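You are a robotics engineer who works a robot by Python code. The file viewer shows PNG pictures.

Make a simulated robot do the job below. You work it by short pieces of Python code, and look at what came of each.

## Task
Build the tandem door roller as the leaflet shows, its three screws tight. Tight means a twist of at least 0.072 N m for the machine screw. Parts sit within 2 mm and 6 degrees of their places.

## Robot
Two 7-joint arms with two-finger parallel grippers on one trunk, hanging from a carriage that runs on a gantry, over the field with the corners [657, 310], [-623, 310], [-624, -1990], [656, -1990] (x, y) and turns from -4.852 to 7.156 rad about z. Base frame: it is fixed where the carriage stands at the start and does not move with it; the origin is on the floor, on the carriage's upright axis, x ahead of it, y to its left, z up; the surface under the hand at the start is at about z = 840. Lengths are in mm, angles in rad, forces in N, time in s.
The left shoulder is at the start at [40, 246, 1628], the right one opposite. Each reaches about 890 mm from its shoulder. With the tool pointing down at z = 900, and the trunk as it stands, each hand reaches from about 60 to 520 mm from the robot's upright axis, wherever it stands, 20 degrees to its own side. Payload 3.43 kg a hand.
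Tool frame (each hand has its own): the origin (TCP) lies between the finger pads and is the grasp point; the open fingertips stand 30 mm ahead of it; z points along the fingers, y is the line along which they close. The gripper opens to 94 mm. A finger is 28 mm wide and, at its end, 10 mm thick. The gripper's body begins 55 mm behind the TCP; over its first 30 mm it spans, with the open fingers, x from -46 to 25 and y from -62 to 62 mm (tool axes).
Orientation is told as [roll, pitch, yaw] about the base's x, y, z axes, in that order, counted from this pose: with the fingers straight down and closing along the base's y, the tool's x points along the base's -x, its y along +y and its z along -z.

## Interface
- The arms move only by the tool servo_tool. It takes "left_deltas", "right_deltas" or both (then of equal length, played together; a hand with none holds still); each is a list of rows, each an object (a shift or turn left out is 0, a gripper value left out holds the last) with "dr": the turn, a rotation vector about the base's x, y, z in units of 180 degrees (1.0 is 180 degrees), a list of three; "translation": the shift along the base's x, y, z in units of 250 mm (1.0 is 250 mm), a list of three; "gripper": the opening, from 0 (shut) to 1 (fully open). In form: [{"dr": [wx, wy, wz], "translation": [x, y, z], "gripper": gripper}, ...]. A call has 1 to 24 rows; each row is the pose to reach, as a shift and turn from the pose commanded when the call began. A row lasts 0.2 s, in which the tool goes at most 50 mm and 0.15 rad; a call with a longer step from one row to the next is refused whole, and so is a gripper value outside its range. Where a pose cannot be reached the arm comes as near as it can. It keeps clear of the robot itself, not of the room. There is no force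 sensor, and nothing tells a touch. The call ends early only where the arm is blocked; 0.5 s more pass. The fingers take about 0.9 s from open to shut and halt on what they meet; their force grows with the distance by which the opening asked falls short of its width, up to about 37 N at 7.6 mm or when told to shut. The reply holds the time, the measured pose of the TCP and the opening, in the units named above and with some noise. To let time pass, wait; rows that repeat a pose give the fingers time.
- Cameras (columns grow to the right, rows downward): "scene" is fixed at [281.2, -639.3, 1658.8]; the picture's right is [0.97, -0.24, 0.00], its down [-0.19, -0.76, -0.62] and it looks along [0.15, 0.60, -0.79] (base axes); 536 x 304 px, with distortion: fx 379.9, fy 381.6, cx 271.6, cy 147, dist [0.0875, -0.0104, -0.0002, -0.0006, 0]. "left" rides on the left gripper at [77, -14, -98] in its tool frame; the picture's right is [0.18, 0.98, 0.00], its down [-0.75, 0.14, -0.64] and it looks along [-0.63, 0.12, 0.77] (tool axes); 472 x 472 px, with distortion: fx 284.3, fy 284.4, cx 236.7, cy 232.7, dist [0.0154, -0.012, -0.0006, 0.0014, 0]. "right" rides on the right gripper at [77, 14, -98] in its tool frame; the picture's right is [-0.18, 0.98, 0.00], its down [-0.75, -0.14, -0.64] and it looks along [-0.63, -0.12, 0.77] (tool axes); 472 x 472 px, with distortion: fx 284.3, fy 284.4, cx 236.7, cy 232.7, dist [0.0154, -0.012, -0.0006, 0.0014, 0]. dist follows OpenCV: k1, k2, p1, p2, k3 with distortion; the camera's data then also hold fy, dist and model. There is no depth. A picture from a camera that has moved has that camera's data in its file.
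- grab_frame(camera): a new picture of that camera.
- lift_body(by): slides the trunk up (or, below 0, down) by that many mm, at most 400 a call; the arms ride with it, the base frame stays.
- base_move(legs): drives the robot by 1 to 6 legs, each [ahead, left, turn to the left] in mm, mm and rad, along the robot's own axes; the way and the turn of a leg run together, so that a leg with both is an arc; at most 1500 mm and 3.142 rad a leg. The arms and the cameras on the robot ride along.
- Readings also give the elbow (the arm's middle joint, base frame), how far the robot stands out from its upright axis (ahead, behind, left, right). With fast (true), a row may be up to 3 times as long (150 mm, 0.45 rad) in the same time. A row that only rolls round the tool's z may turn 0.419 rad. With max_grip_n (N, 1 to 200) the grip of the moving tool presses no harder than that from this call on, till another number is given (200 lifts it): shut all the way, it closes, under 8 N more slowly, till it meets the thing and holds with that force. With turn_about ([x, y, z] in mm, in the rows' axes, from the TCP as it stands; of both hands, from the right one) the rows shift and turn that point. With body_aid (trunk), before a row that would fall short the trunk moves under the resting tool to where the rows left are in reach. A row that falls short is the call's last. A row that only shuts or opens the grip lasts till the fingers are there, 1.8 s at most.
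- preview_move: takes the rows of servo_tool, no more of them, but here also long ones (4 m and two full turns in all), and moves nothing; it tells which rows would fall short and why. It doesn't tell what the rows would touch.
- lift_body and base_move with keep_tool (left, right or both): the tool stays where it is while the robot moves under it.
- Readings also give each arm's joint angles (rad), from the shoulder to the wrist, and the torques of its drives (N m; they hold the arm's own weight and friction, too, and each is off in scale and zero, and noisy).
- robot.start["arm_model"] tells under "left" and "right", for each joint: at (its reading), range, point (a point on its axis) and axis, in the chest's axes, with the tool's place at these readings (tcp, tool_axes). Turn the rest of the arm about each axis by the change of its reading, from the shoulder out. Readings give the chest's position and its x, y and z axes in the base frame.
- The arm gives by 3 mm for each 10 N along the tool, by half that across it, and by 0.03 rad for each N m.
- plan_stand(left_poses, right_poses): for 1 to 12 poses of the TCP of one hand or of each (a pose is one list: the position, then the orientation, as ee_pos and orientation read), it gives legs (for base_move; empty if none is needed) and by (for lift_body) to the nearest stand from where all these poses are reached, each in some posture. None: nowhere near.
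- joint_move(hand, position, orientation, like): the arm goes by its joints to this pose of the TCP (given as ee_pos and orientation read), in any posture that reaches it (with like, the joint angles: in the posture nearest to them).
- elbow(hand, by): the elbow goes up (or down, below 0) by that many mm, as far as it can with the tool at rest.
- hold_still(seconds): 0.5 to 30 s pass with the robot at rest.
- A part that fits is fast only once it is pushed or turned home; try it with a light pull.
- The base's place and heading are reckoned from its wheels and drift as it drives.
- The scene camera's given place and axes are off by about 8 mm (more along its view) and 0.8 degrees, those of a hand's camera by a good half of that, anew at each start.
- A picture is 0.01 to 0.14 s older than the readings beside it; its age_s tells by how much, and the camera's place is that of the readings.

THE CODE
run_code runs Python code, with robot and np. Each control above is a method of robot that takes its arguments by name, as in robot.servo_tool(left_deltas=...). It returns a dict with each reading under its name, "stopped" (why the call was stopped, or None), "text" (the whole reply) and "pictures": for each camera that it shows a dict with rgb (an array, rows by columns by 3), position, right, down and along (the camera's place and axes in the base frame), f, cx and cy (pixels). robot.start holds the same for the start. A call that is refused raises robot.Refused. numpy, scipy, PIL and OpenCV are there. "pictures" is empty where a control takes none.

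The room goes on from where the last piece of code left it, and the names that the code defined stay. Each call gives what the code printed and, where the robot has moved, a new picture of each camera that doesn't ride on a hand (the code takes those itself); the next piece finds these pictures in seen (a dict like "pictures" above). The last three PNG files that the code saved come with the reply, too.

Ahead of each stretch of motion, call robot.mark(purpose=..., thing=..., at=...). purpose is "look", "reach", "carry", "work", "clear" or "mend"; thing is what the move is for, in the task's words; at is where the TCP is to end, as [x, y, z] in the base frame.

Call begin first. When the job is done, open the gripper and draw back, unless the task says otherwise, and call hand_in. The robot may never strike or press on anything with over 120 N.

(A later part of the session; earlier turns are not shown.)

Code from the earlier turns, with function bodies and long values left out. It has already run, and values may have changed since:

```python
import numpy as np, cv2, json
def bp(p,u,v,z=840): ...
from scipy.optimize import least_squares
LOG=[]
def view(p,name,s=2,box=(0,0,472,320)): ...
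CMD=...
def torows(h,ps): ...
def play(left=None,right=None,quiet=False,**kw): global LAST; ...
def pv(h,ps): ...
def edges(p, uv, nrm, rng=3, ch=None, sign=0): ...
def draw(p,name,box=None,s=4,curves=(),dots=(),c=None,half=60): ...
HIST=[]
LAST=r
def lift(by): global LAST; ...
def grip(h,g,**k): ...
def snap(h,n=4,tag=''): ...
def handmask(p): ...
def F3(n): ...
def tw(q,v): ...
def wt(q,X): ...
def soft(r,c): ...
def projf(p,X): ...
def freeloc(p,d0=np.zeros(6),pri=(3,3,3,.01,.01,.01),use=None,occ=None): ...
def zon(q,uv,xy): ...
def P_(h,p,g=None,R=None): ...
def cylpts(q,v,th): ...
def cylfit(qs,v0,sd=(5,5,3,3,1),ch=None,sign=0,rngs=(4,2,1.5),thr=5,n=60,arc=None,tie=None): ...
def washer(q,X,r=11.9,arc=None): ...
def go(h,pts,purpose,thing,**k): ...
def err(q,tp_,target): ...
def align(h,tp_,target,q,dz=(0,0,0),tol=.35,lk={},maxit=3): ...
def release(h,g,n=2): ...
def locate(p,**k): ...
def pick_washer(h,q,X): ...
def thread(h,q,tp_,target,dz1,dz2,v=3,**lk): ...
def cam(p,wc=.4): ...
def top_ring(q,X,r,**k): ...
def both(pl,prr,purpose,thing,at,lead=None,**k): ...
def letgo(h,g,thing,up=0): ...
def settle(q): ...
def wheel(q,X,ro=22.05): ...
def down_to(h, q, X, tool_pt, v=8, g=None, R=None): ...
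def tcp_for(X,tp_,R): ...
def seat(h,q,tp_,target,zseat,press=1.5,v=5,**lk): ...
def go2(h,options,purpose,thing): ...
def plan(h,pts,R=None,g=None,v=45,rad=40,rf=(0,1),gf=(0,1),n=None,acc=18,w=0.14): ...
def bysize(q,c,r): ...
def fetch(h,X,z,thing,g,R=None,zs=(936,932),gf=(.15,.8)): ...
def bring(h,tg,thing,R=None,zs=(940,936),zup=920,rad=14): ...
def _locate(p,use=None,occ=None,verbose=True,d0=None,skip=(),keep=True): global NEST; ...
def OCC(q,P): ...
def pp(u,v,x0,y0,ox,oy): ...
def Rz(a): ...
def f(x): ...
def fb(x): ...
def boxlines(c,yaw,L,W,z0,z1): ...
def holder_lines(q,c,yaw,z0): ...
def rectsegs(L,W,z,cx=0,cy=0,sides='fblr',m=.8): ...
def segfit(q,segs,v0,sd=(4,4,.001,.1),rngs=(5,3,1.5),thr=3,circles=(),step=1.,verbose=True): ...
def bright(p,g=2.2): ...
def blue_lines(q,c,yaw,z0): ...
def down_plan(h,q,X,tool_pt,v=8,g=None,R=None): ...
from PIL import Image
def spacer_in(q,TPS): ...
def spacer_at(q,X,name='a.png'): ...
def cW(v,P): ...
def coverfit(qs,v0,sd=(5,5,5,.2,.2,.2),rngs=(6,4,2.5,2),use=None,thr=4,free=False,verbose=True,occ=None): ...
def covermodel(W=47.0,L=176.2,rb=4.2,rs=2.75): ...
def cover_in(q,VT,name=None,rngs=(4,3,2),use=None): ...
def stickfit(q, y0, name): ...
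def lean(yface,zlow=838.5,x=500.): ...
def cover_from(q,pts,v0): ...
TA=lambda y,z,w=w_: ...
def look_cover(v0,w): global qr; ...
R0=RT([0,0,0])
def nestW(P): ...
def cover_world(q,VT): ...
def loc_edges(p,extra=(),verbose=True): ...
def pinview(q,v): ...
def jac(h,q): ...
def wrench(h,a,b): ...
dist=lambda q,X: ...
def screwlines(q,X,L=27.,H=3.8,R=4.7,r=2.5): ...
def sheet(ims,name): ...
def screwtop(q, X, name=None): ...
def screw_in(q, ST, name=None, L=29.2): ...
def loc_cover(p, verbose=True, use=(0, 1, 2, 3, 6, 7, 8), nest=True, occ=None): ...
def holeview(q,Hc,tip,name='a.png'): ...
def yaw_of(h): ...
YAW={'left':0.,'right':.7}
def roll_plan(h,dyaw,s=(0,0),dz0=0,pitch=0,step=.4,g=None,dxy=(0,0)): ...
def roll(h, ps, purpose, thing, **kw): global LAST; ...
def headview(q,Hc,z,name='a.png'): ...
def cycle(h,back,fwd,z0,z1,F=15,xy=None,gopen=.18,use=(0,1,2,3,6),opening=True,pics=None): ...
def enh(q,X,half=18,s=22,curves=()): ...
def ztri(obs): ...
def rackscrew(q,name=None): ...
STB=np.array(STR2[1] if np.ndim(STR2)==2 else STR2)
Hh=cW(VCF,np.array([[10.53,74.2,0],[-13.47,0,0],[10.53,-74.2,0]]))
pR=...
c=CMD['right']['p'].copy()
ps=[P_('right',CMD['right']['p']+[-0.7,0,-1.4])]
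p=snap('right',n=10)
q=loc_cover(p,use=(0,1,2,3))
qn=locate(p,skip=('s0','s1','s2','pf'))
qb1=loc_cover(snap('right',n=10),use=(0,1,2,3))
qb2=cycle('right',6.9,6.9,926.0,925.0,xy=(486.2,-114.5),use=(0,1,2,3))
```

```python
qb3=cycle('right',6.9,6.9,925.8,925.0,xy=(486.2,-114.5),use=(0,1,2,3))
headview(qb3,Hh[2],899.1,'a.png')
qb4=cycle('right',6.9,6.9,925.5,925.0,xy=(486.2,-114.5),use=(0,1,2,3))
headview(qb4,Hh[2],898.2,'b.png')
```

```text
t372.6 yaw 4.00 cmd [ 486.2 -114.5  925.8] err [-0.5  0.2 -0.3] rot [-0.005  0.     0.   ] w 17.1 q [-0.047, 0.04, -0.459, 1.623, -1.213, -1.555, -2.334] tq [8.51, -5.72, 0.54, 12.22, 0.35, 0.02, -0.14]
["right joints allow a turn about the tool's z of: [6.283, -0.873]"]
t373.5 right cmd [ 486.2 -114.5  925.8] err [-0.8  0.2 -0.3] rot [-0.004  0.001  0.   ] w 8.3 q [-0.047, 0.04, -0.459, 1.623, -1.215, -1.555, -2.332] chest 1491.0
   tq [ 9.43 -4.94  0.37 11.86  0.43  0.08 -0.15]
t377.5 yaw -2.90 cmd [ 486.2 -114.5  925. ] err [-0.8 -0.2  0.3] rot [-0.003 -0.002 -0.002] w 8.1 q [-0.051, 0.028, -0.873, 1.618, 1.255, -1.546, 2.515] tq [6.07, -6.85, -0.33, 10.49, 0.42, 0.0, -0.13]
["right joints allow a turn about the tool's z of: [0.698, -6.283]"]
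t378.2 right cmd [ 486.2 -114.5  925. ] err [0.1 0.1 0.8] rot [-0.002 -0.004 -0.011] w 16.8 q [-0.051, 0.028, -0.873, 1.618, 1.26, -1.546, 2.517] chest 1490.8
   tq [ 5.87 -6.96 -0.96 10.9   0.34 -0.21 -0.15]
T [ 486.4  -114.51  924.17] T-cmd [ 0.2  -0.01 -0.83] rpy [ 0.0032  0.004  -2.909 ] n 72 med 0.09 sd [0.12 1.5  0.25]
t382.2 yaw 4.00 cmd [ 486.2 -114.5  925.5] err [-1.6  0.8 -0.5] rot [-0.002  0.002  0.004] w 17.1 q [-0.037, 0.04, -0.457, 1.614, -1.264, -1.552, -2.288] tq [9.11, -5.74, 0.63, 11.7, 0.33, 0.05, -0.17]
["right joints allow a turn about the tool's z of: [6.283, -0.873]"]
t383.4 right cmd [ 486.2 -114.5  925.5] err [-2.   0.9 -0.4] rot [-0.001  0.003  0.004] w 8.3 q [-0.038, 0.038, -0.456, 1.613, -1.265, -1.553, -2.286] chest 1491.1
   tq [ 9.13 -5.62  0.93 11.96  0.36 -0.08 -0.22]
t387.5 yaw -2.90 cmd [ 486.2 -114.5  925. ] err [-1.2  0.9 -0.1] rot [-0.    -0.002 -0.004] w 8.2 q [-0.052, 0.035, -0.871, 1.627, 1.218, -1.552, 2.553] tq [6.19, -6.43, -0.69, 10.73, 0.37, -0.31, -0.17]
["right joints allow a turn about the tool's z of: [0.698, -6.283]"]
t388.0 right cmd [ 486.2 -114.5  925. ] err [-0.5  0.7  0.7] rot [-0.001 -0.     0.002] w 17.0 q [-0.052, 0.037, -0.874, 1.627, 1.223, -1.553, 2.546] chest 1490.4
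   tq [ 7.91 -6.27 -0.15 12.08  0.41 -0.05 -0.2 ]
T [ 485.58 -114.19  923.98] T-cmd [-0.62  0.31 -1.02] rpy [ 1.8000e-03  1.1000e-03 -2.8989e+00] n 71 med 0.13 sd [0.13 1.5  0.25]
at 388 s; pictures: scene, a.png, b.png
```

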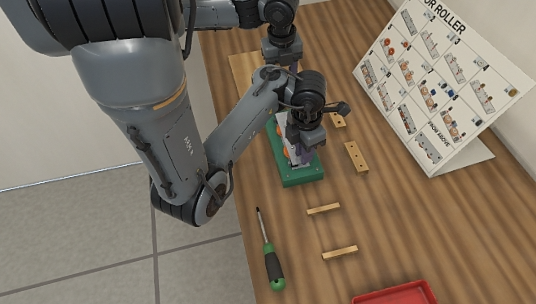

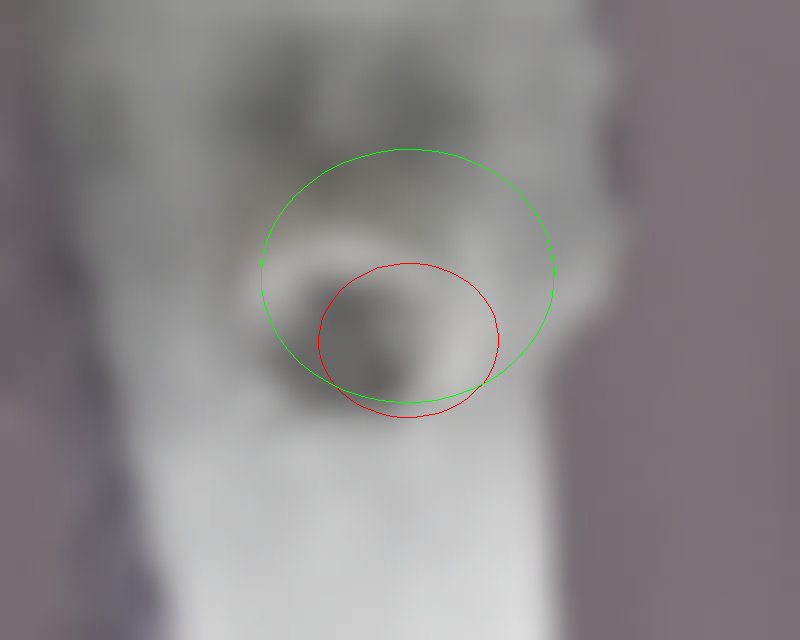

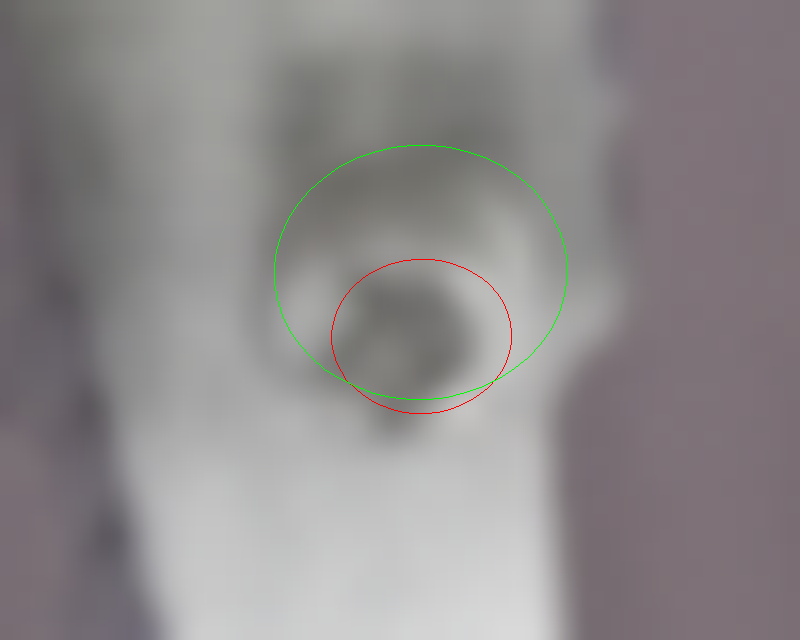

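```python
ps_=snap('scene',n=8) if False else None
ims=[robot.grab_frame(camera='scene')['pictures']['scene'] for _ in range(8)]
S=dict(ims[0]); S['rgb']=np.mean([i['rgb'] for i in ims],0).astype(np.uint8)
Image.fromarray(S['rgb'][195:304,235:310]).resize((75*9,109*9),Image.BICUBIC).save('a.png')
# earlier hand pictures that show the screwdriver
cand=[]
for i,p in enumerate(LOG):
    try:
        if p['rgb'].shape[0]!=472: continue
        q=cam(p); X=np.array([[345,-195,845.],[346,-290,853],[346,-388,853]])
        if ((X-q['position'])@q['along']).min()<40: continue
        uv=projf(q,X)
        ok=(uv[:,0]>5)&(uv[:,0]<467)&(uv[:,1]>5)&(uv[:,1]<290)
        if ok.sum()>=2: cand.append((i,ok.astype(int).tolist(),np.linalg.norm(X[1]-q['position']).round(),uv.round().tolist()))
    except Exception as e: pass
print(len(LOG)); 
for c in cand: print(c)
```

```text
212
(32, [0, 1, 1], np.float64(179.0), [[388.0, -34.0], [194.0, 14.0], [18.0, 56.0]])
at 388 s; pictures: a.png
```

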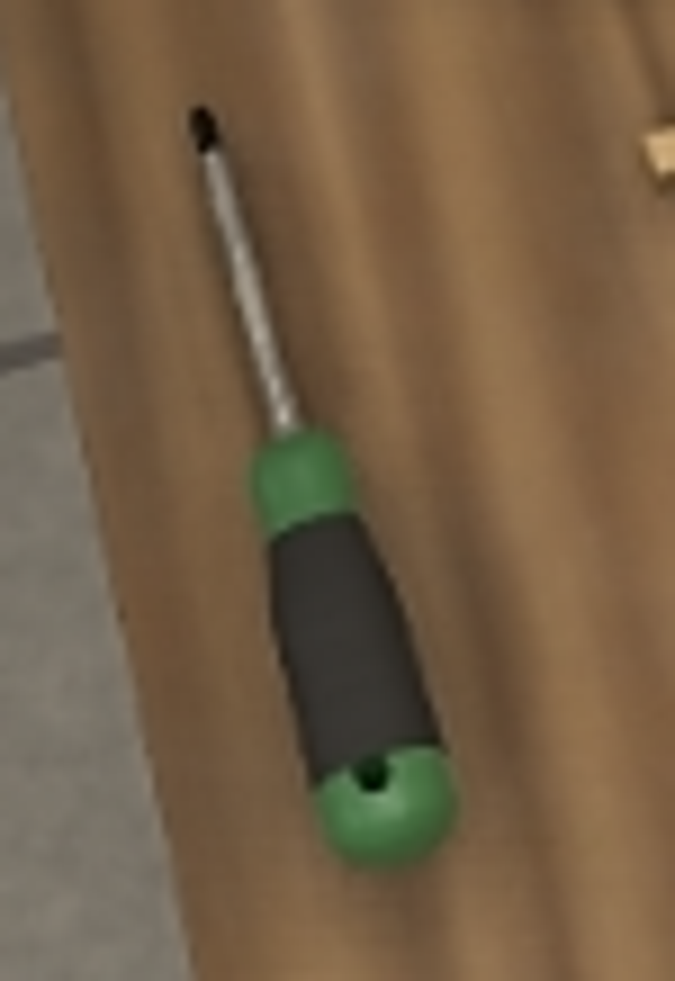

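```python
def S2(u,v,z): return bp(S,235+(u+.5)/9-.5,195+(v+.5)/9-.5,z)
for n,u,v,z in [('tip',200,107,852),('black end',210,152,852),('neck',287,430,853),('collarL',250,485,853),('collarR',353,470,853),('waistL',268,540,853),('waistR',360,515,853),('midL',275,650,853),('midR',402,615,853),('endL',314,795,853),('endR',452,765,853),('end',397,872,853)]:
    print(n,S2(u,v,z).round(1))
print(projf(S,np.array([[486.6,-115,898],[456,-241,853.5],[534,-241,853.5],[456,-350,853.5]])).round(1))
view(LOG[32],'b.png',s=3,box=(0,0,472,150))
Image.fromarray(S['rgb'][150:304,240:400]).resize((160*7,154*7),Image.BICUBIC).save('a.png')
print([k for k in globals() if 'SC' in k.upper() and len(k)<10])
```

```text
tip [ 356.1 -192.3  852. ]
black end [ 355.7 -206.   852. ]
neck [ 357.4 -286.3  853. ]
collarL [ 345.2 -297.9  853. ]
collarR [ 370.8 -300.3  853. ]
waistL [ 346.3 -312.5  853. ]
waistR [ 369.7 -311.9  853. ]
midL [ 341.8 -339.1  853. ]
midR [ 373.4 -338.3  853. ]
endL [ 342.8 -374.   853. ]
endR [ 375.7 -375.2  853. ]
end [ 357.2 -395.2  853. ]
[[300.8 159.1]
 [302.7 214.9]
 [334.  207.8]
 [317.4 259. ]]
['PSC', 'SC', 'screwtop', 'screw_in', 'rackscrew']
at 388 s; pictures: b.png, a.png
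```

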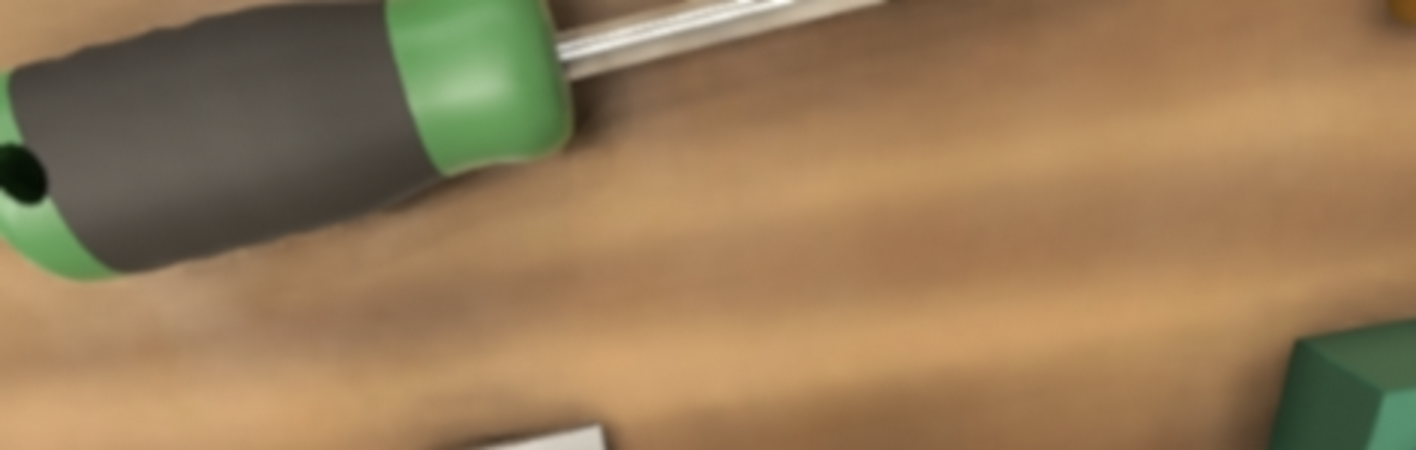

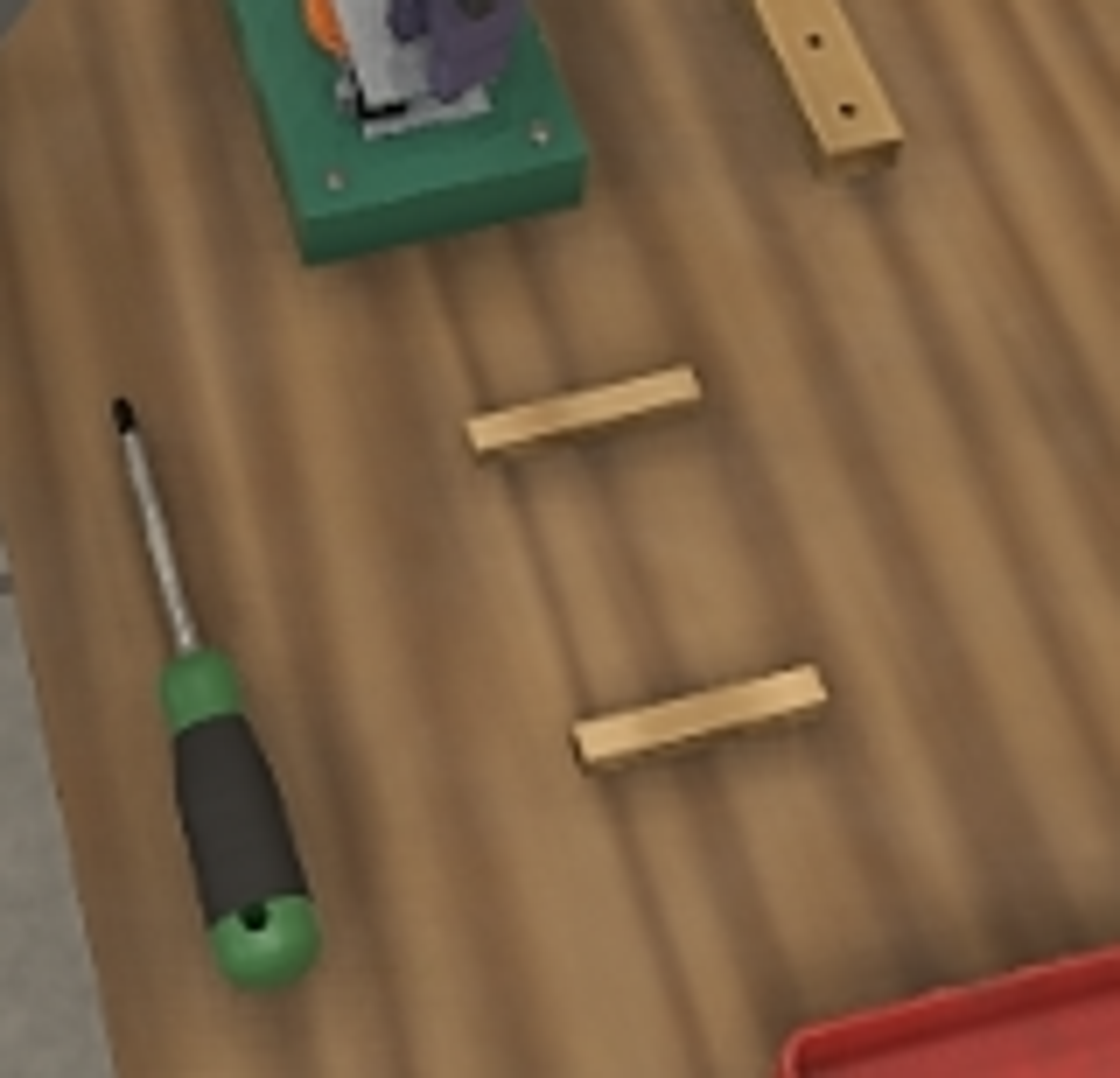

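```python
q32=cam(LOG[32])
for n,u,v in [('neck',566,62),('shaft',800,5),('collar',520,160),('waist',445,175),('m1',380,208),('m2',280,236),('m3',125,272),('m4',85,280),('top1',12,72),('top2',130,36),('top3',260,5),('hole',20,172)]:
    print(n,bp(q32,(u+.5)/3-.5,(v+.5)/3-.5,853).round(1))
print(q32['position'])
c=CMD['right']['p'].copy()
RP=Rz(-np.pi/2)@R0
go('right',[c+[0,0,35],[400,-240,965],[345,-318,935]],'reach','screwdriver',R=RP,g=.6,v=40,rf=(.08,.95),gf=(.15,.9),rad=30); YAW['right']=-np.pi/2
pD=snap('right',n=10); view(pD,'a.png',s=3)
```

```text
neck [ 347.9 -293.3  853. ]
shaft [ 347.6 -254.1  853. ]
collar [ 359.9 -305.3  853. ]
waist [ 359.7 -319.3  853. ]
m1 [ 362.5 -333.   853. ]
m2 [ 363.5 -353.3  853. ]
m3 [ 363.9 -385.8  853. ]
m4 [ 363.8 -394.3  853. ]
top1 [ 332.1 -386.   853. ]
top2 [ 331.5 -363.2  853. ]
top3 [ 331.8 -340.   853. ]
hole [ 345.4 -394.5  853. ]
[ 342.59684061 -266.82106615 1030.88941122]
t391.1 right cmd [ 345. -318.  935.] err [ 0.7 -1.2 -0.3] rot [-0.001  0.004  0.003] w 56.2 q [-0.785, -0.122, -0.049, 2.15, 0.548, -1.337, 0.977] chest 1490.9
at 391 s; pictures: scene, a.png
```

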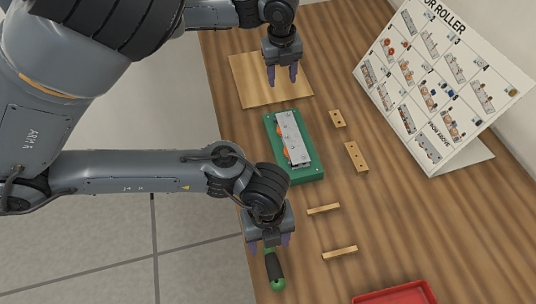

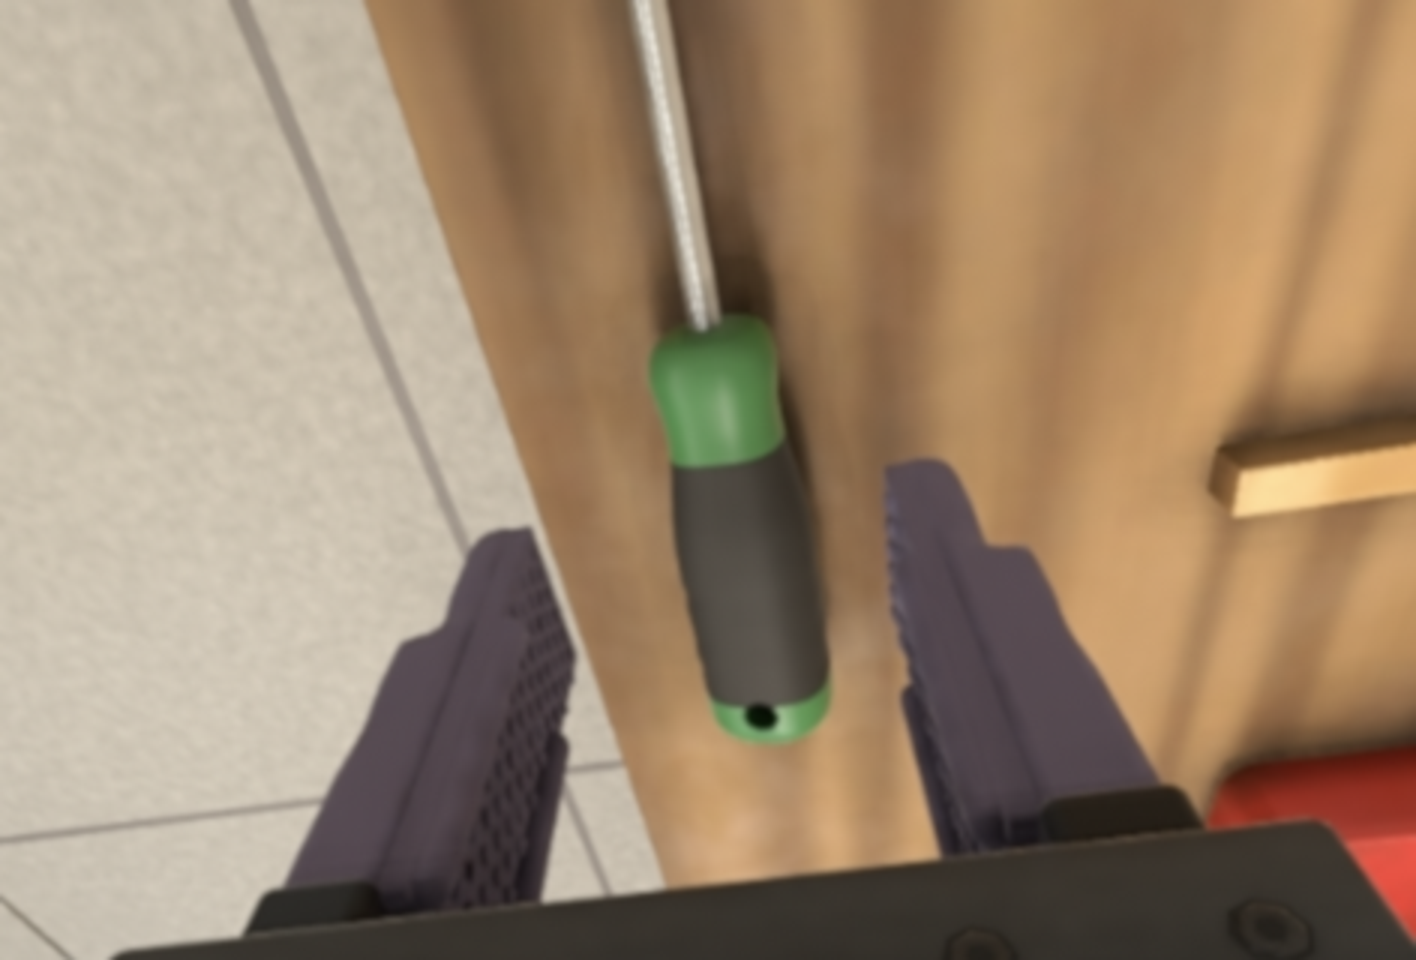

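```python
qD=cam(pD); qR_=cam(pR)
def U3(u,v): return (u+.5)/3-.5,(v+.5)/3-.5
for n,u,v in [('neck',706,328),('shaft',649,2),('collarL',651,375),('collarR',776,360),('waistL',671,462),('waistR',784,442),('midL',680,560),('midR',818,535),('endL',712,700),('endR',830,688),('end',775,743)]:
    print(n,bp(qD,*U3(u,v),853.5).round(1))
for z in (842,848,854):
    print(z,bp(qR_,*U3(1328,480),z).round(1),bp(qR_,*U3(1390,441),z).round(1))
Image.fromarray(bright(qR_,1.6)['rgb'][125:175,422:472]).resize((800,800),Image.BICUBIC).save('a.png')
```

```text
neck [ 346.5 -294.   853.5]
shaft [ 346.5 -243.4  853.5]
collarL [ 333.7 -301.   853.5]
collarR [ 359.3 -302.5  853.5]
waistL [ 333.9 -320.2  853.5]
waistR [ 358.8 -320.   853.5]
midL [ 330.8 -344.7  853.5]
midR [ 363.8 -343.7  853.5]
endL [ 330.6 -388.8  853.5]
endR [ 362.4 -390.   853.5]
end [ 345.3 -407.5  853.5]
842 [ 344.8 -192.9  842. ] [ 342.8 -207.6  842. ]
848 [ 350.2 -192.4  848. ] [ 348.2 -206.7  848. ]
854 [ 355.6 -191.9  854. ] [ 353.7 -205.8  854. ]
at 391 s; pictures: a.png
```

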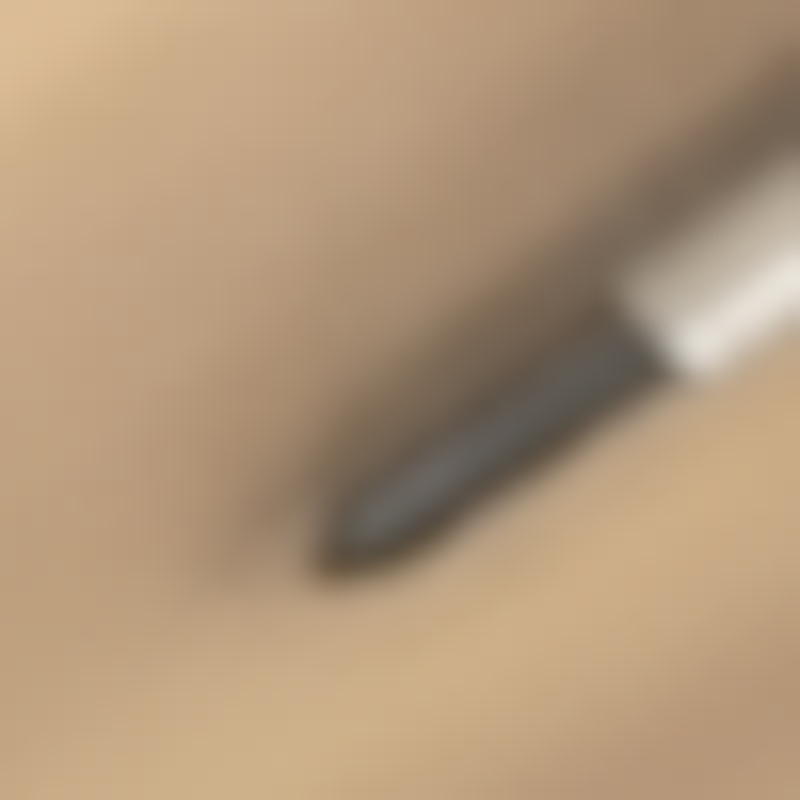

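```python
go('right',[[346.3,-329,900],[346.3,-330,871.8]],'reach','screwdriver',g=.5,v=20,rad=15)
grip('right',0,max_grip_n=200)
pD2=snap('right',n=10); view(pD2,'a.png',s=3)
print(LAST['text'])
```

```text
t393.4 right cmd [ 346.3 -330.   871.8] err [ 0.4  0.9 -0.4] rot [-0.001 -0.001  0.002] w 47.1 q [-0.731, -0.164, 0.115, 1.948, 0.119, -1.201, 1.258] chest 1490.1
t394.4 right cmd [ 346.3 -330.   871.8] err [ 0.5  0.8 -0.4] rot [-0.001 -0.001  0.002] w 31.7 q [-0.731, -0.164, 0.115, 1.948, 0.119, -1.201, 1.258] chest 1490.1
clock: 394.4
left_ee_pos: [485.8, 99.7, 984.4]
left_orientation: [0.002, 0.0, -1.568]
left_gripper_width: 47.0
left_joint angles: [-0.37, 0.012, -0.147, 2.058, -0.344, -1.693, -1.082]
left_joint torques: [2.38, -0.61, 0.3, 6.88, 0.05, -0.05, 0.08]
left_elbow: [136.9, 175.6, 1163.7]
right_ee_pos: [346.8, -329.2, 871.4]
right_orientation: [0.001, -0.001, -1.569]
right_gripper_width: 31.7
right_joint angles: [-0.731, -0.164, 0.115, 1.948, 0.119, -1.201, 1.258]
right_joint torques: [-2.15, -2.39, -0.22, 11.76, 0.42, 0.06, -0.18]
right_elbow: [26.3, -263.1, 1222.1]
right joints allow a turn about the tool's z of: [0.0, -6.283]
trunk travel left (down, up): [-643.0, 138.0]
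robot x, y, heading: [190.5, -67.5, -0.007]
stands out: [349.0, 233.0, 305.0, 312.0]
chest position: [188.2, -68.4, 1490.1]
chest axes: [[1.0, -0.0047, 0.0], [0.0047, 1.0, 0.0], [0.0, 0.0, 1.0]]
at 394 s; pictures: scene, a.png
```

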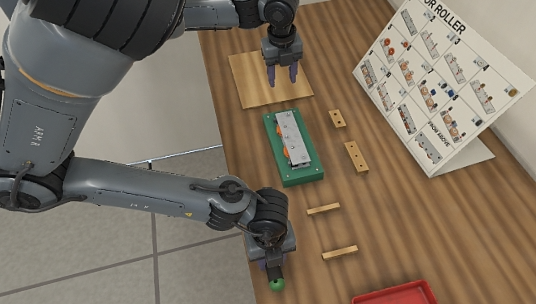

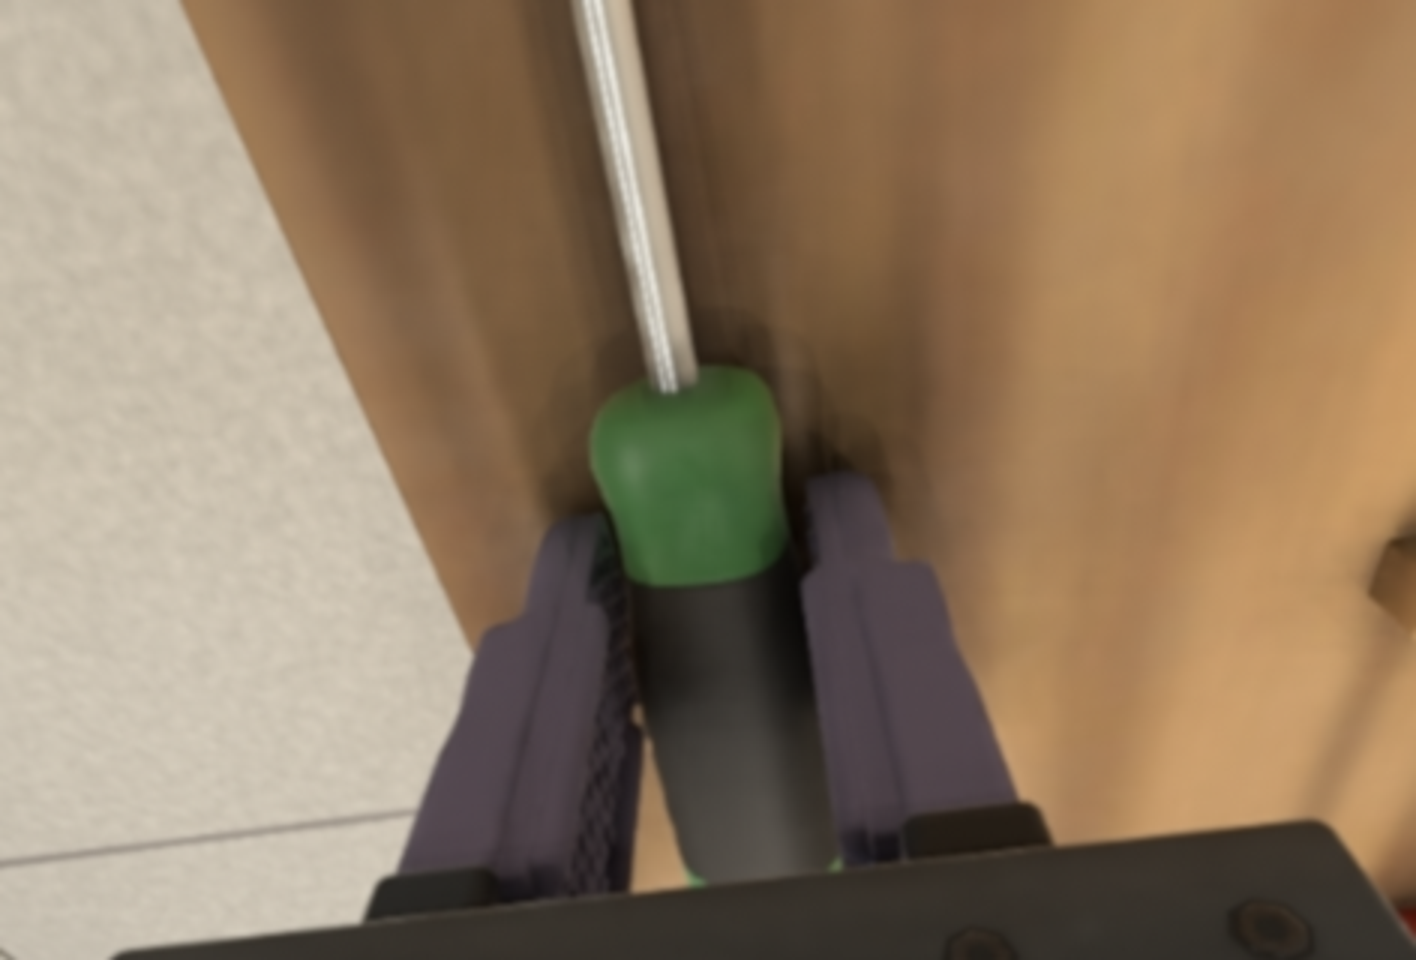

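```python
PICK=dict(p=CMD['right']['p'].copy(),R=CMD['right']['R'].copy())
robot.mark(purpose='carry',thing='screwdriver',at=[float(x) for x in CMD['right']['p']+[0,0,130]])
lift(130)
pD3=snap('right',n=10); view(pD3,'a.png',s=3)
print(LAST['text'])
```

```text
left [ 486.  100. 1115.] [ 0.8 -0.3 -0.1]
right [ 346.3 -330.  1001.8] [-0.2  0.  -0.3]
None [189.1, -67.9, 1620.2]
clock: 396.6
left_ee_pos: [486.8, 99.7, 1114.9]
left_orientation: [0.002, 0.0, -1.568]
left_gripper_width: 47.0
left_joint angles: [-0.37, 0.017, -0.152, 2.058, -0.326, -1.693, -1.091]
left_joint torques: [1.99, -0.85, 0.46, 6.78, 0.04, -0.14, 0.02]
left_elbow: [137.3, 179.0, 1292.5]
right_ee_pos: [346.1, -330.0, 1001.5]
right_orientation: [-0.001, -0.001, -1.567]
right_gripper_width: 31.7
right_joint angles: [-0.731, -0.159, 0.113, 1.95, 0.115, -1.203, 1.265]
right_joint torques: [-2.44, -2.01, -0.23, 12.45, 0.35, -0.03, -0.19]
right_elbow: [25.5, -265.0, 1352.0]
trunk travel left (down, up): [-773.0, 8.0]
robot x, y, heading: [190.5, -67.5, -0.007]
stands out: [349.0, 234.0, 306.0, 312.0]
chest position: [189.1, -67.9, 1620.2]
chest axes: [[1.0, -0.0047, 0.0], [0.0047, 1.0, 0.0], [0.0, 0.0, 1.0]]
at 397 s; pictures: scene, a.png
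```

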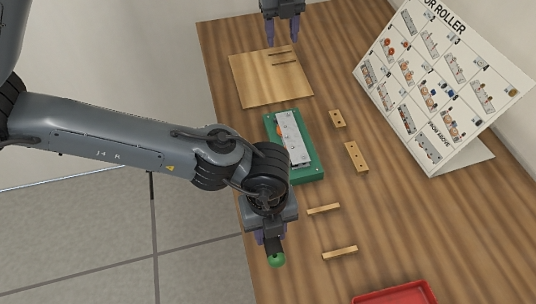

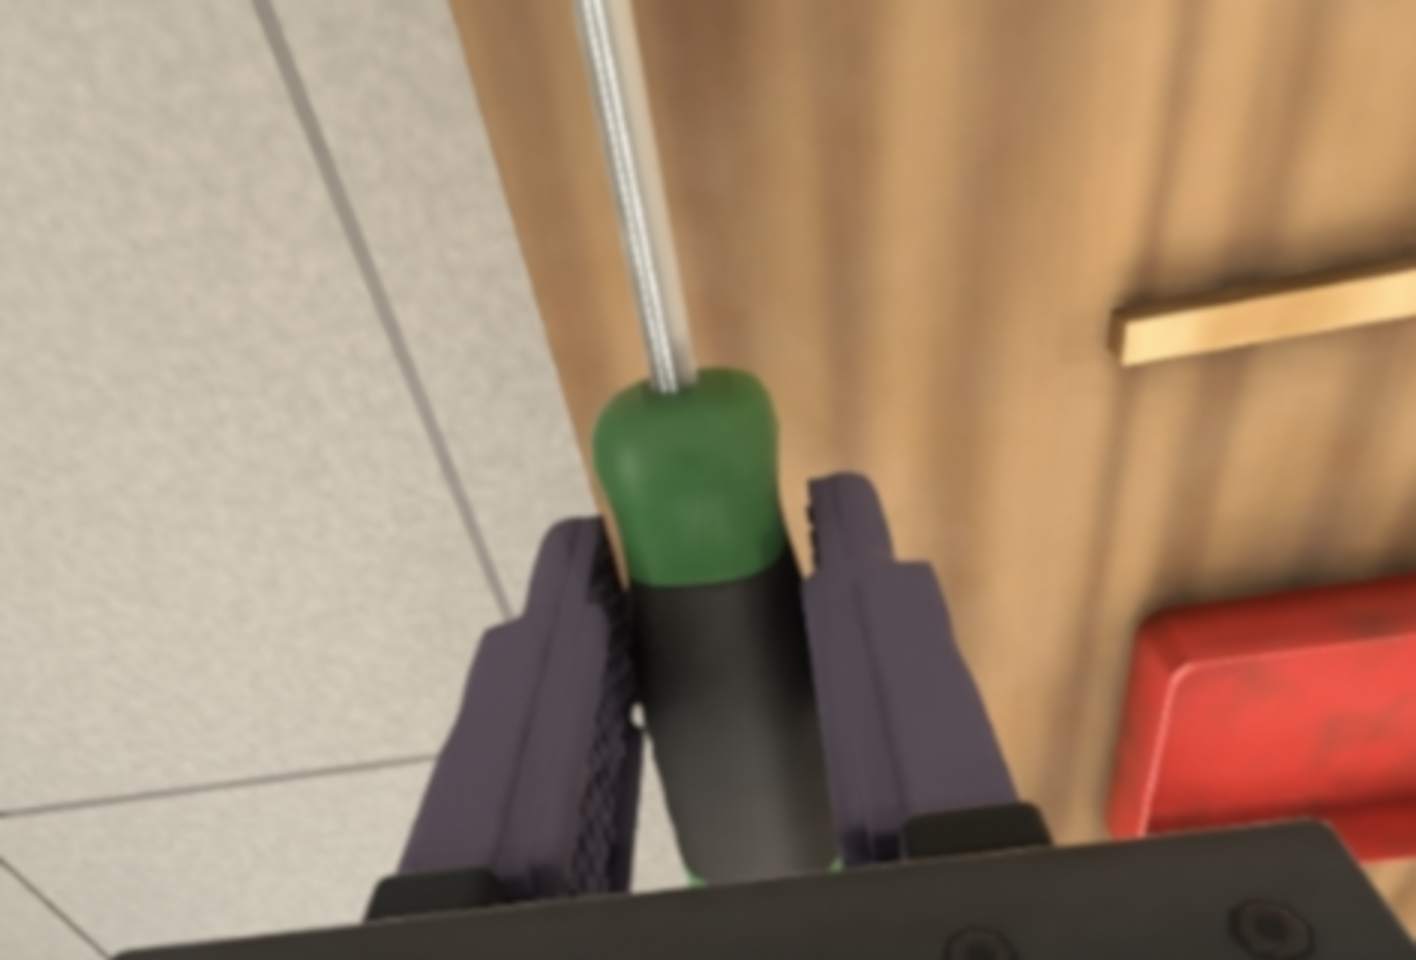

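```python
from scipy.interpolate import PchipInterpolator
# screwdriver: solid of revolution, s = distance from the neck toward the handle's end (shaft is negative)
SS=np.array([3,8,15,22,30,40,52,70,92.]); RR0=np.array([11.2,12.8,12.2,11.9,13.0,15.0,16.1,16.0,15.9])
def sil(q,N,a,ss,rr):
    # silhouette points (both sides) of circles on the axis N+s*a
    out=[]; dr=np.gradient(rr,ss) if len(ss)>1 else [0]
    for sg in (1,-1):
        P=[]
        for s,r,k in zip(ss,rr,dr):
            C=N+s*a; v=q['position']-C; h=v@a; u=v-h*a; d=np.linalg.norm(u); u/=d; w=np.cross(a,u)
            c=np.clip((r+k*h)/d,-1,1); P.append(C+r*(c*u+sg*np.sqrt(1-c*c)*w))
        out.append(np.array(P))
    return out
def dirof(a0,v):
    e1=np.cross(a0,[.3,.2,.9] if abs(a0[2])<.8 else [1,0,0]); e1/=np.linalg.norm(e1); e2=np.cross(a0,e1); a=a0+v[0]*e1+v[1]*e2; return a/np.linalg.norm(a)
def drvfit(qs,N0,a0,prof=None,sdN=(3,3,3),sda=.08,freeprof=False,srange=(4,92),shaft=(-84,-6),rngs=(4,2.5,2),thr=4,rs=3.0,verbose=True,occ=None):
    prof=RR0 if prof is None else prof
    sh=np.arange(*shaft,3.) if shaft else np.array([]); hs=np.arange(*srange,2.) if srange else np.array([])
    x0=np.r_[N0,0,0,prof,rs]; SD=np.r_[sdN,sda,sda,np.ones(len(prof))*(1 if freeprof else .001),.3 if freeprof else .001]; x=x0.copy()
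    def pts(q,x):
        a=dirof(a0,x[3:5]); L=[]
        if len(hs): L+=sil(q,x[:3],a,hs,PchipInterpolator(SS,x[5:-1])(hs))
        if len(sh): L+=sil(q,x[:3],a,sh,sh*0+x[-1])
        return L
    for rng in rngs:
        D=[]
        for q in qs:
            L=pts(q,x); uv=np.concatenate([projf(q,P) for P in L]); tg=np.concatenate([np.gradient(projf(q,P),axis=0) for P in L])
            nr=np.c_[tg[:,1],-tg[:,0]]; nr/=np.linalg.norm(nr,axis=1)[:,None]+1e-9
            m=handmask(q); ok=(uv[:,0]>4)&(uv[:,0]<467)&(uv[:,1]>4)&(uv[:,1]<467); ok[ok]=~m[uv[ok,1].astype(int),uv[ok,0].astype(int)]
            if occ is not None: ok&=~occ(q,uv)
            e,s=edges(q,uv,nr,rng,None,0); ok&=s>thr; D.append((q,ok,e[ok],nr[ok]))
        f=lambda x:np.concatenate([soft(np.sum((projf(q,np.concatenate(pts(q,x))[ok])-e)*nr,1)/.3,max(1,rng-1)) for q,ok,e,nr in D if ok.any()]+[(x-x0)/SD])
        so=least_squares(f,x,x_scale=np.maximum(SD,1e-3)); x=so.x
    a=dirof(a0,x[3:5]); sd=np.sqrt(np.diag(np.linalg.inv(so.jac.T@so.jac)))
    if verbose: print('neck',x[:3].round(2),'axis',a.round(4),'sd',sd[:5].round(3),'n',[int(d[1].sum()) for d in D],'med',round(np.median(np.abs(so.fun))*.3,2),(x[5:].round(2) if freeprof else ''))
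    return dict(N=x[:3],a=a,prof=x[5:-1],rs=x[-1],D=D,cur=lambda q:[(projf(q,P),'cyan') for P in pts(q,x)])
a0=np.array([0,-1,.077]); a0/=np.linalg.norm(a0)
F0=drvfit([qD],[346.5,-294,850.8],a0,sdN=(2,.05,.05),sda=.002,freeprof=True)
PROF=F0['prof']
q2_=cam(pD2); q3_=cam(pD3)
F2=drvfit([q2_],F0['N'],F0['a'],PROF,sdN=(3,3,3),srange=(4,24),rs=F0['rs'])
F3_=drvfit([q3_],F0['N']+[0,0,130],F0['a'],PROF,sdN=(3,3,3),srange=(4,24),rs=F0['rs'])
print(wt(q2_,F2['N']),F2['a']@q2_['RT'],wt(q3_,F3_['N']),F3_['a']@q3_['RT'])
sheet([draw(qD,None,box=(170,0,330,300),s=3,curves=F0['cur'](qD)),draw(q2_,None,box=(170,0,330,300),s=3,curves=F2['cur'](q2_)),draw(q3_,None,box=(170,0,330,300),s=3,curves=F3_['cur'](q3_))],'a.png')
```

```text
neck [ 346.56 -294.    850.8 ] axis [ 0.0041 -0.9971  0.0765] sd [0.028 0.05  0.05  0.001 0.002] n [113] med 0.17 [11.98 13.49 12.3  12.42 13.62 15.43 16.33 16.32 15.56  2.64]
neck [ 346.67 -293.69  852.29] axis [-0.0127 -0.9889  0.1482] sd [0.064 0.254 0.56  0.007 0.034] n [40] med 0.21 
neck [ 346.26 -295.31  979.11] axis [-0.0129 -0.9922  0.1241] sd [0.069 0.273 0.524 0.007 0.033] n [41] med 0.17 
[36.01887048  0.42397529 19.41555113] [-0.98882532 -0.01471374 -0.14835089] [34.52809923  0.13024167 22.24433968] [-0.9921531  -0.01613088 -0.12398392]
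at 397 s; pictures: a.png
```

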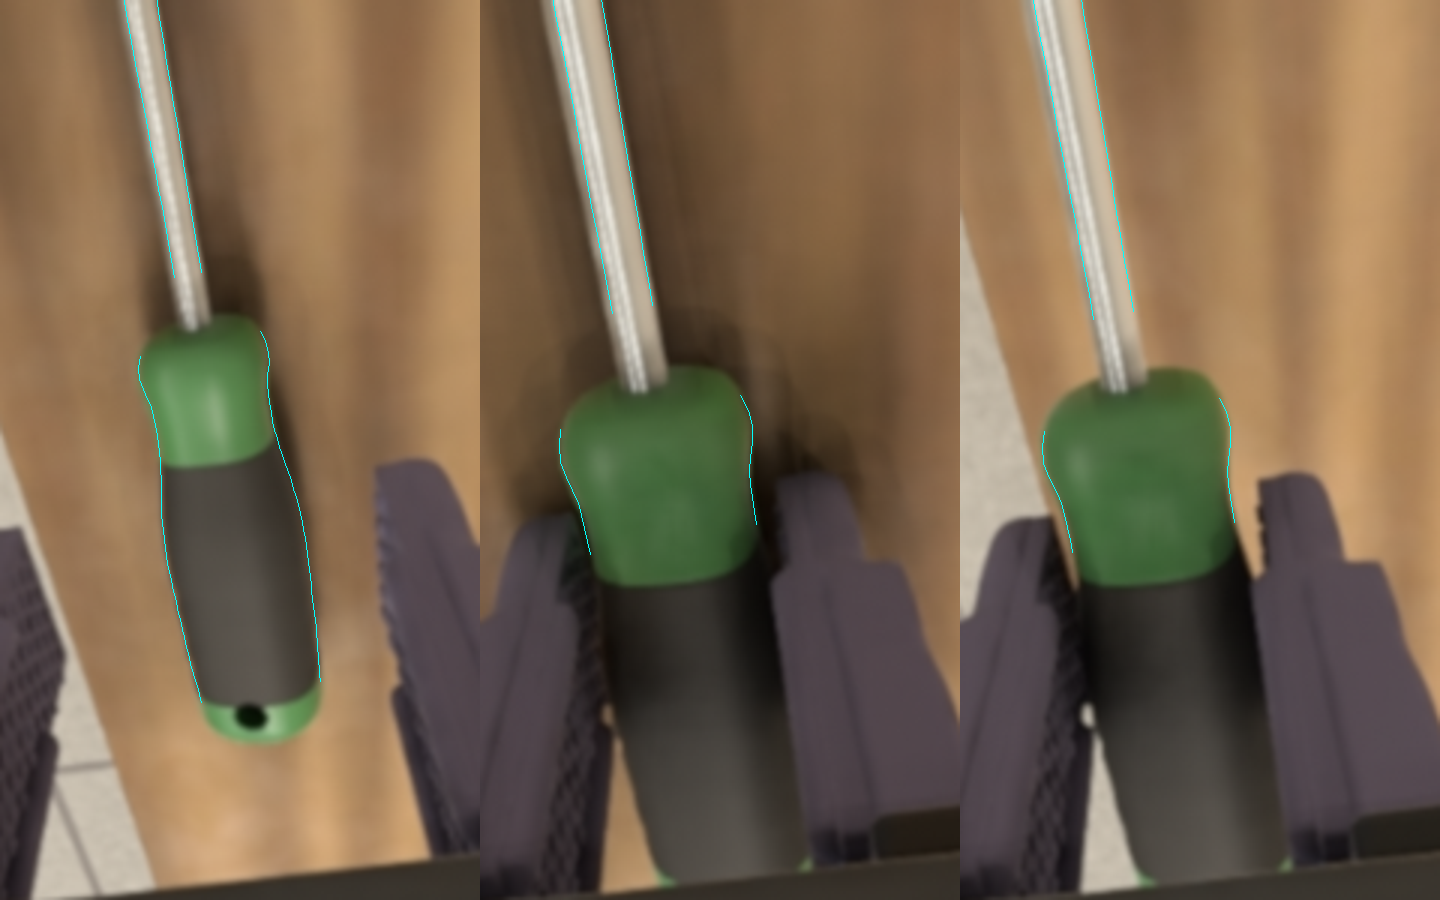

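```python
DN=np.array([36.0,0.3,20.7]); DA=np.array([-0.997,-0.010,-0.077]); DA/=np.linalg.norm(DA)
def upright(phi,DA=DA):
    # tool orientation with the screwdriver's axis up and the fingers pointing along phi
    e3=DA; e1=np.array([0,0,1.])-e3*e3[2]; e1/=np.linalg.norm(e1); e2=np.cross(e3,e1)
    W=np.c_[[np.cos(phi),np.sin(phi),0],[-np.sin(phi),np.cos(phi),0],[0,0,1.]]
    return W@np.c_[e1,e2,e3].T
for phi in (0,.3,.6,1.0,1.4):
    R=upright(phi)
    for NK in ([470,-190,1016],[440,-200,1016]):
        T=np.array(NK)-R@DN
        ps=plan('right',[[380,-290,1050],T],R=R,v=30)
        print(phi,NK,T.round(),len(ps),pv('right',ps))
print({k:(v['range'] if 'range' in v else v) for k,v in enumerate(robot.start['arm_model']['right']['joints'])} if 'joints' in robot.start['arm_model']['right'] else robot.start['arm_model']['right'])
```

```text
0 [470, -190, 1016] [ 452. -190. 1053.] 17 every row is in reach
0 [440, -200, 1016] [ 422. -200. 1053.] 17 every row is in reach
0.3 [470, -190, 1016] [ 453. -195. 1053.] 18 every row is in reach
0.3 [440, -200, 1016] [ 423. -205. 1053.] 18 every row is in reach
0.6 [470, -190, 1016] [ 455. -200. 1053.] 20 every row is in reach
0.6 [440, -200, 1016] [ 425. -210. 1053.] 20 every row is in reach
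1.0 [470, -190, 1016] [ 460. -205. 1053.] 22 every row is in reach
1.0 [440, -200, 1016] [ 430. -215. 1053.] 22 every row is in reach
1.4 [470, -190, 1016] [ 467. -208. 1053.] 24 every row is in reach
1.4 [440, -200, 1016] [ 437. -218. 1053.] 24 every row is in reach
{'at': [0.51452, -0.15725, -0.3159, 1.23046, 0.11938, -1.76715, 0.2337], 'range': [[-1.15192, 2.96706], [-0.40143, 2.56563], [-2.56563, 2.56563], [0.03491, 2.51327], [-1.46608, 1.46608], [-2.00713, 2.00713], [-3.00197, 3.00197]], 'point': [[40.0, -173.2, 0.0], [40.0, -246.2, 0.0], [89.4, -230.3, -87.4], [229.8, -183.5, -275.3], [496.0, -85.5, -251.2], [570.6, -67.7, -235.9], [570.6, -67.7, -290.9]], 'axis': [[0.0, -1.0, 0.0], [-0.8705, 0.0, -0.4921], [0.486, 0.1566, -0.8598], [0.3436, -0.9388, 0.0233], [0.1899, 0.0452, -0.9808], [0.2316, -0.9728, 0.0], [0.0, 0.0, -1.0]], 'slides': [False, False, False, False, False, False, False], 'tcp': [570.6, -67.7, -425.9], 'tool_axes': [[-1.0, 0.0, 0.0], [0.0, 1.0, 0.0], [0.0, 0.0, -1.0]]}
at 397 s; pictures: scene
```

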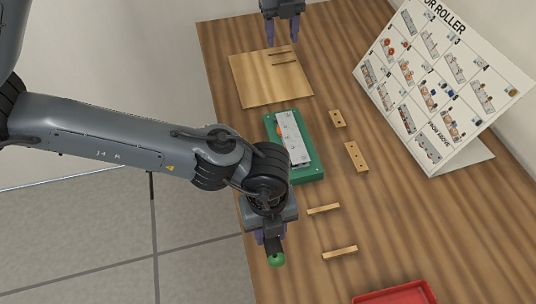

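```python
PHI=.3; RU=upright(PHI); NK=np.array([470,-190,1016.]); TU=NK-RU@DN
pr=plan('right',[[380,-290,1045],TU],R=RU,v=30,w=.125)
RLh=Rz(PHI-np.pi/2)@R0; xl=RLh[:,0]
pre=np.array([470,-190,1108.])+xl*62
pl=plan('left',[[462,-20,1112],pre],R=RLh,g=.64,v=25,n=len(pr))
print(len(pr),len(pl),pre)
for a in pr[::2]: print(a['p'].round(),'tip',(a['p']+a['R']@(DN-101*DA)).round(),'end',(a['p']+a['R']@(DN+108*DA)).round(),'cam',(a['p']+a['R']@[105,14,-98]).round())
t=robot.preview_move(left_deltas=torows('left',pl),right_deltas=torows('right',pr))['text']; print(t)
if t=='every row is in reach':
    robot.mark(purpose='carry',thing='screwdriver',at=[float(x) for x in TU])
    play(left=pl,right=pr); YAW['left']=PHI-np.pi/2
    pL=snap('left',n=8); pR=snap('right',n=10)
    view(pL,'a.png',s=3); view(pR,'b.png',s=3); print(LAST['text'])
```

```text
20 20 [ 451.67774719 -130.76913767 1108.        ]
[ 348. -328. 1004.] tip [ 346. -192.  973.] end [ 349. -400.  993.] cam [ 357. -221. 1100.]
[ 357. -317. 1016.] tip [ 341. -186.  970.] end [ 370. -388. 1013.] cam [ 337. -201. 1100.]
[ 368. -305. 1028.] tip [ 339. -184.  965.] end [ 392. -373. 1036.] cam [ 317. -187. 1094.]
[ 379. -291. 1038.] tip [ 342. -183.  957.] end [ 411. -353. 1057.] cam [ 301. -177. 1081.]
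[ 391. -276. 1044.] tip [ 351. -184.  947.] end [ 429. -330. 1075.] cam [ 291. -173. 1063.]
[ 403. -260. 1048.] tip [ 366. -186.  935.] end [ 443. -304. 1090.] cam [ 287. -174. 1040.]
[ 415. -245. 1049.] tip [ 385. -189.  925.] end [ 455. -276. 1101.] cam [ 290. -180. 1015.]
[ 427. -229. 1050.] tip [ 409. -191.  917.] end [ 463. -248. 1111.] cam [ 301. -189.  992.]
[ 439. -213. 1052.] tip [ 436. -192.  914.] end [ 468. -220. 1119.] cam [ 319. -201.  973.]
[ 451. -198. 1053.] tip [ 465. -190.  915.] end [ 470. -194. 1123.] cam [ 344. -212.  958.]
every row is in reach
t400.9 left cmd [ 451.7 -130.8 1108. ] err [ 1.4 -0.   0.7] rot [ 0.005 -0.003 -0.005] w 59.7 q [-0.033, 0.021, -0.904, 1.745, -0.133, -1.71, -0.236] chest 1620.3
t400.9 right cmd [ 452.9 -195.2 1053.5] err [-0.7  0.3 -0.6] rot [ 0.001 -0.004  0.005] w 31.7 q [-0.464, 0.377, -0.819, 1.431, 0.702, 0.572, 0.344] chest 1620.3
clock: 400.9
left_ee_pos: [453.1, -130.8, 1108.7]
left_orientation: [0.004, 0.004, -1.276]
left_gripper_width: 59.7
left_joint angles: [-0.033, 0.021, -0.904, 1.745, -0.133, -1.71, -0.236]
left_joint torques: [4.38, -5.51, 0.54, 7.1, 0.03, 0.02, -0.02]
left_elbow: [240.1, 158.2, 1279.8]
right_ee_pos: [452.2, -194.9, 1052.9]
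right_orientation: [-0.132, -1.497, 0.437]
right_gripper_width: 31.7
right_joint angles: [-0.464, 0.377, -0.819, 1.431, 0.702, 0.572, 0.344]
right_joint torques: [-0.87, -0.46, -0.18, 10.77, 0.9, 1.13, -0.15]
right_elbow: [99.6, -421.3, 1321.9]
left joints allow a turn about the tool's z of: [2.269, -4.189]
right joints allow a turn about the tool's z of: [3.491, -3.665]
trunk travel left (down, up): [-773.0, 8.0]
robot x, y, heading: [190.5, -67.5, -0.007]
stands out: [317.0, 167.0, 318.0, 433.0]
chest position: [189.0, -67.9, 1620.3]
chest axes: [[1.0, -0.0047, -0.0001], [0.0047, 1.0, 0.0], [0.0001, 0.0, 1.0]]
at 401 s; pictures: scene, a.png, b.png
```

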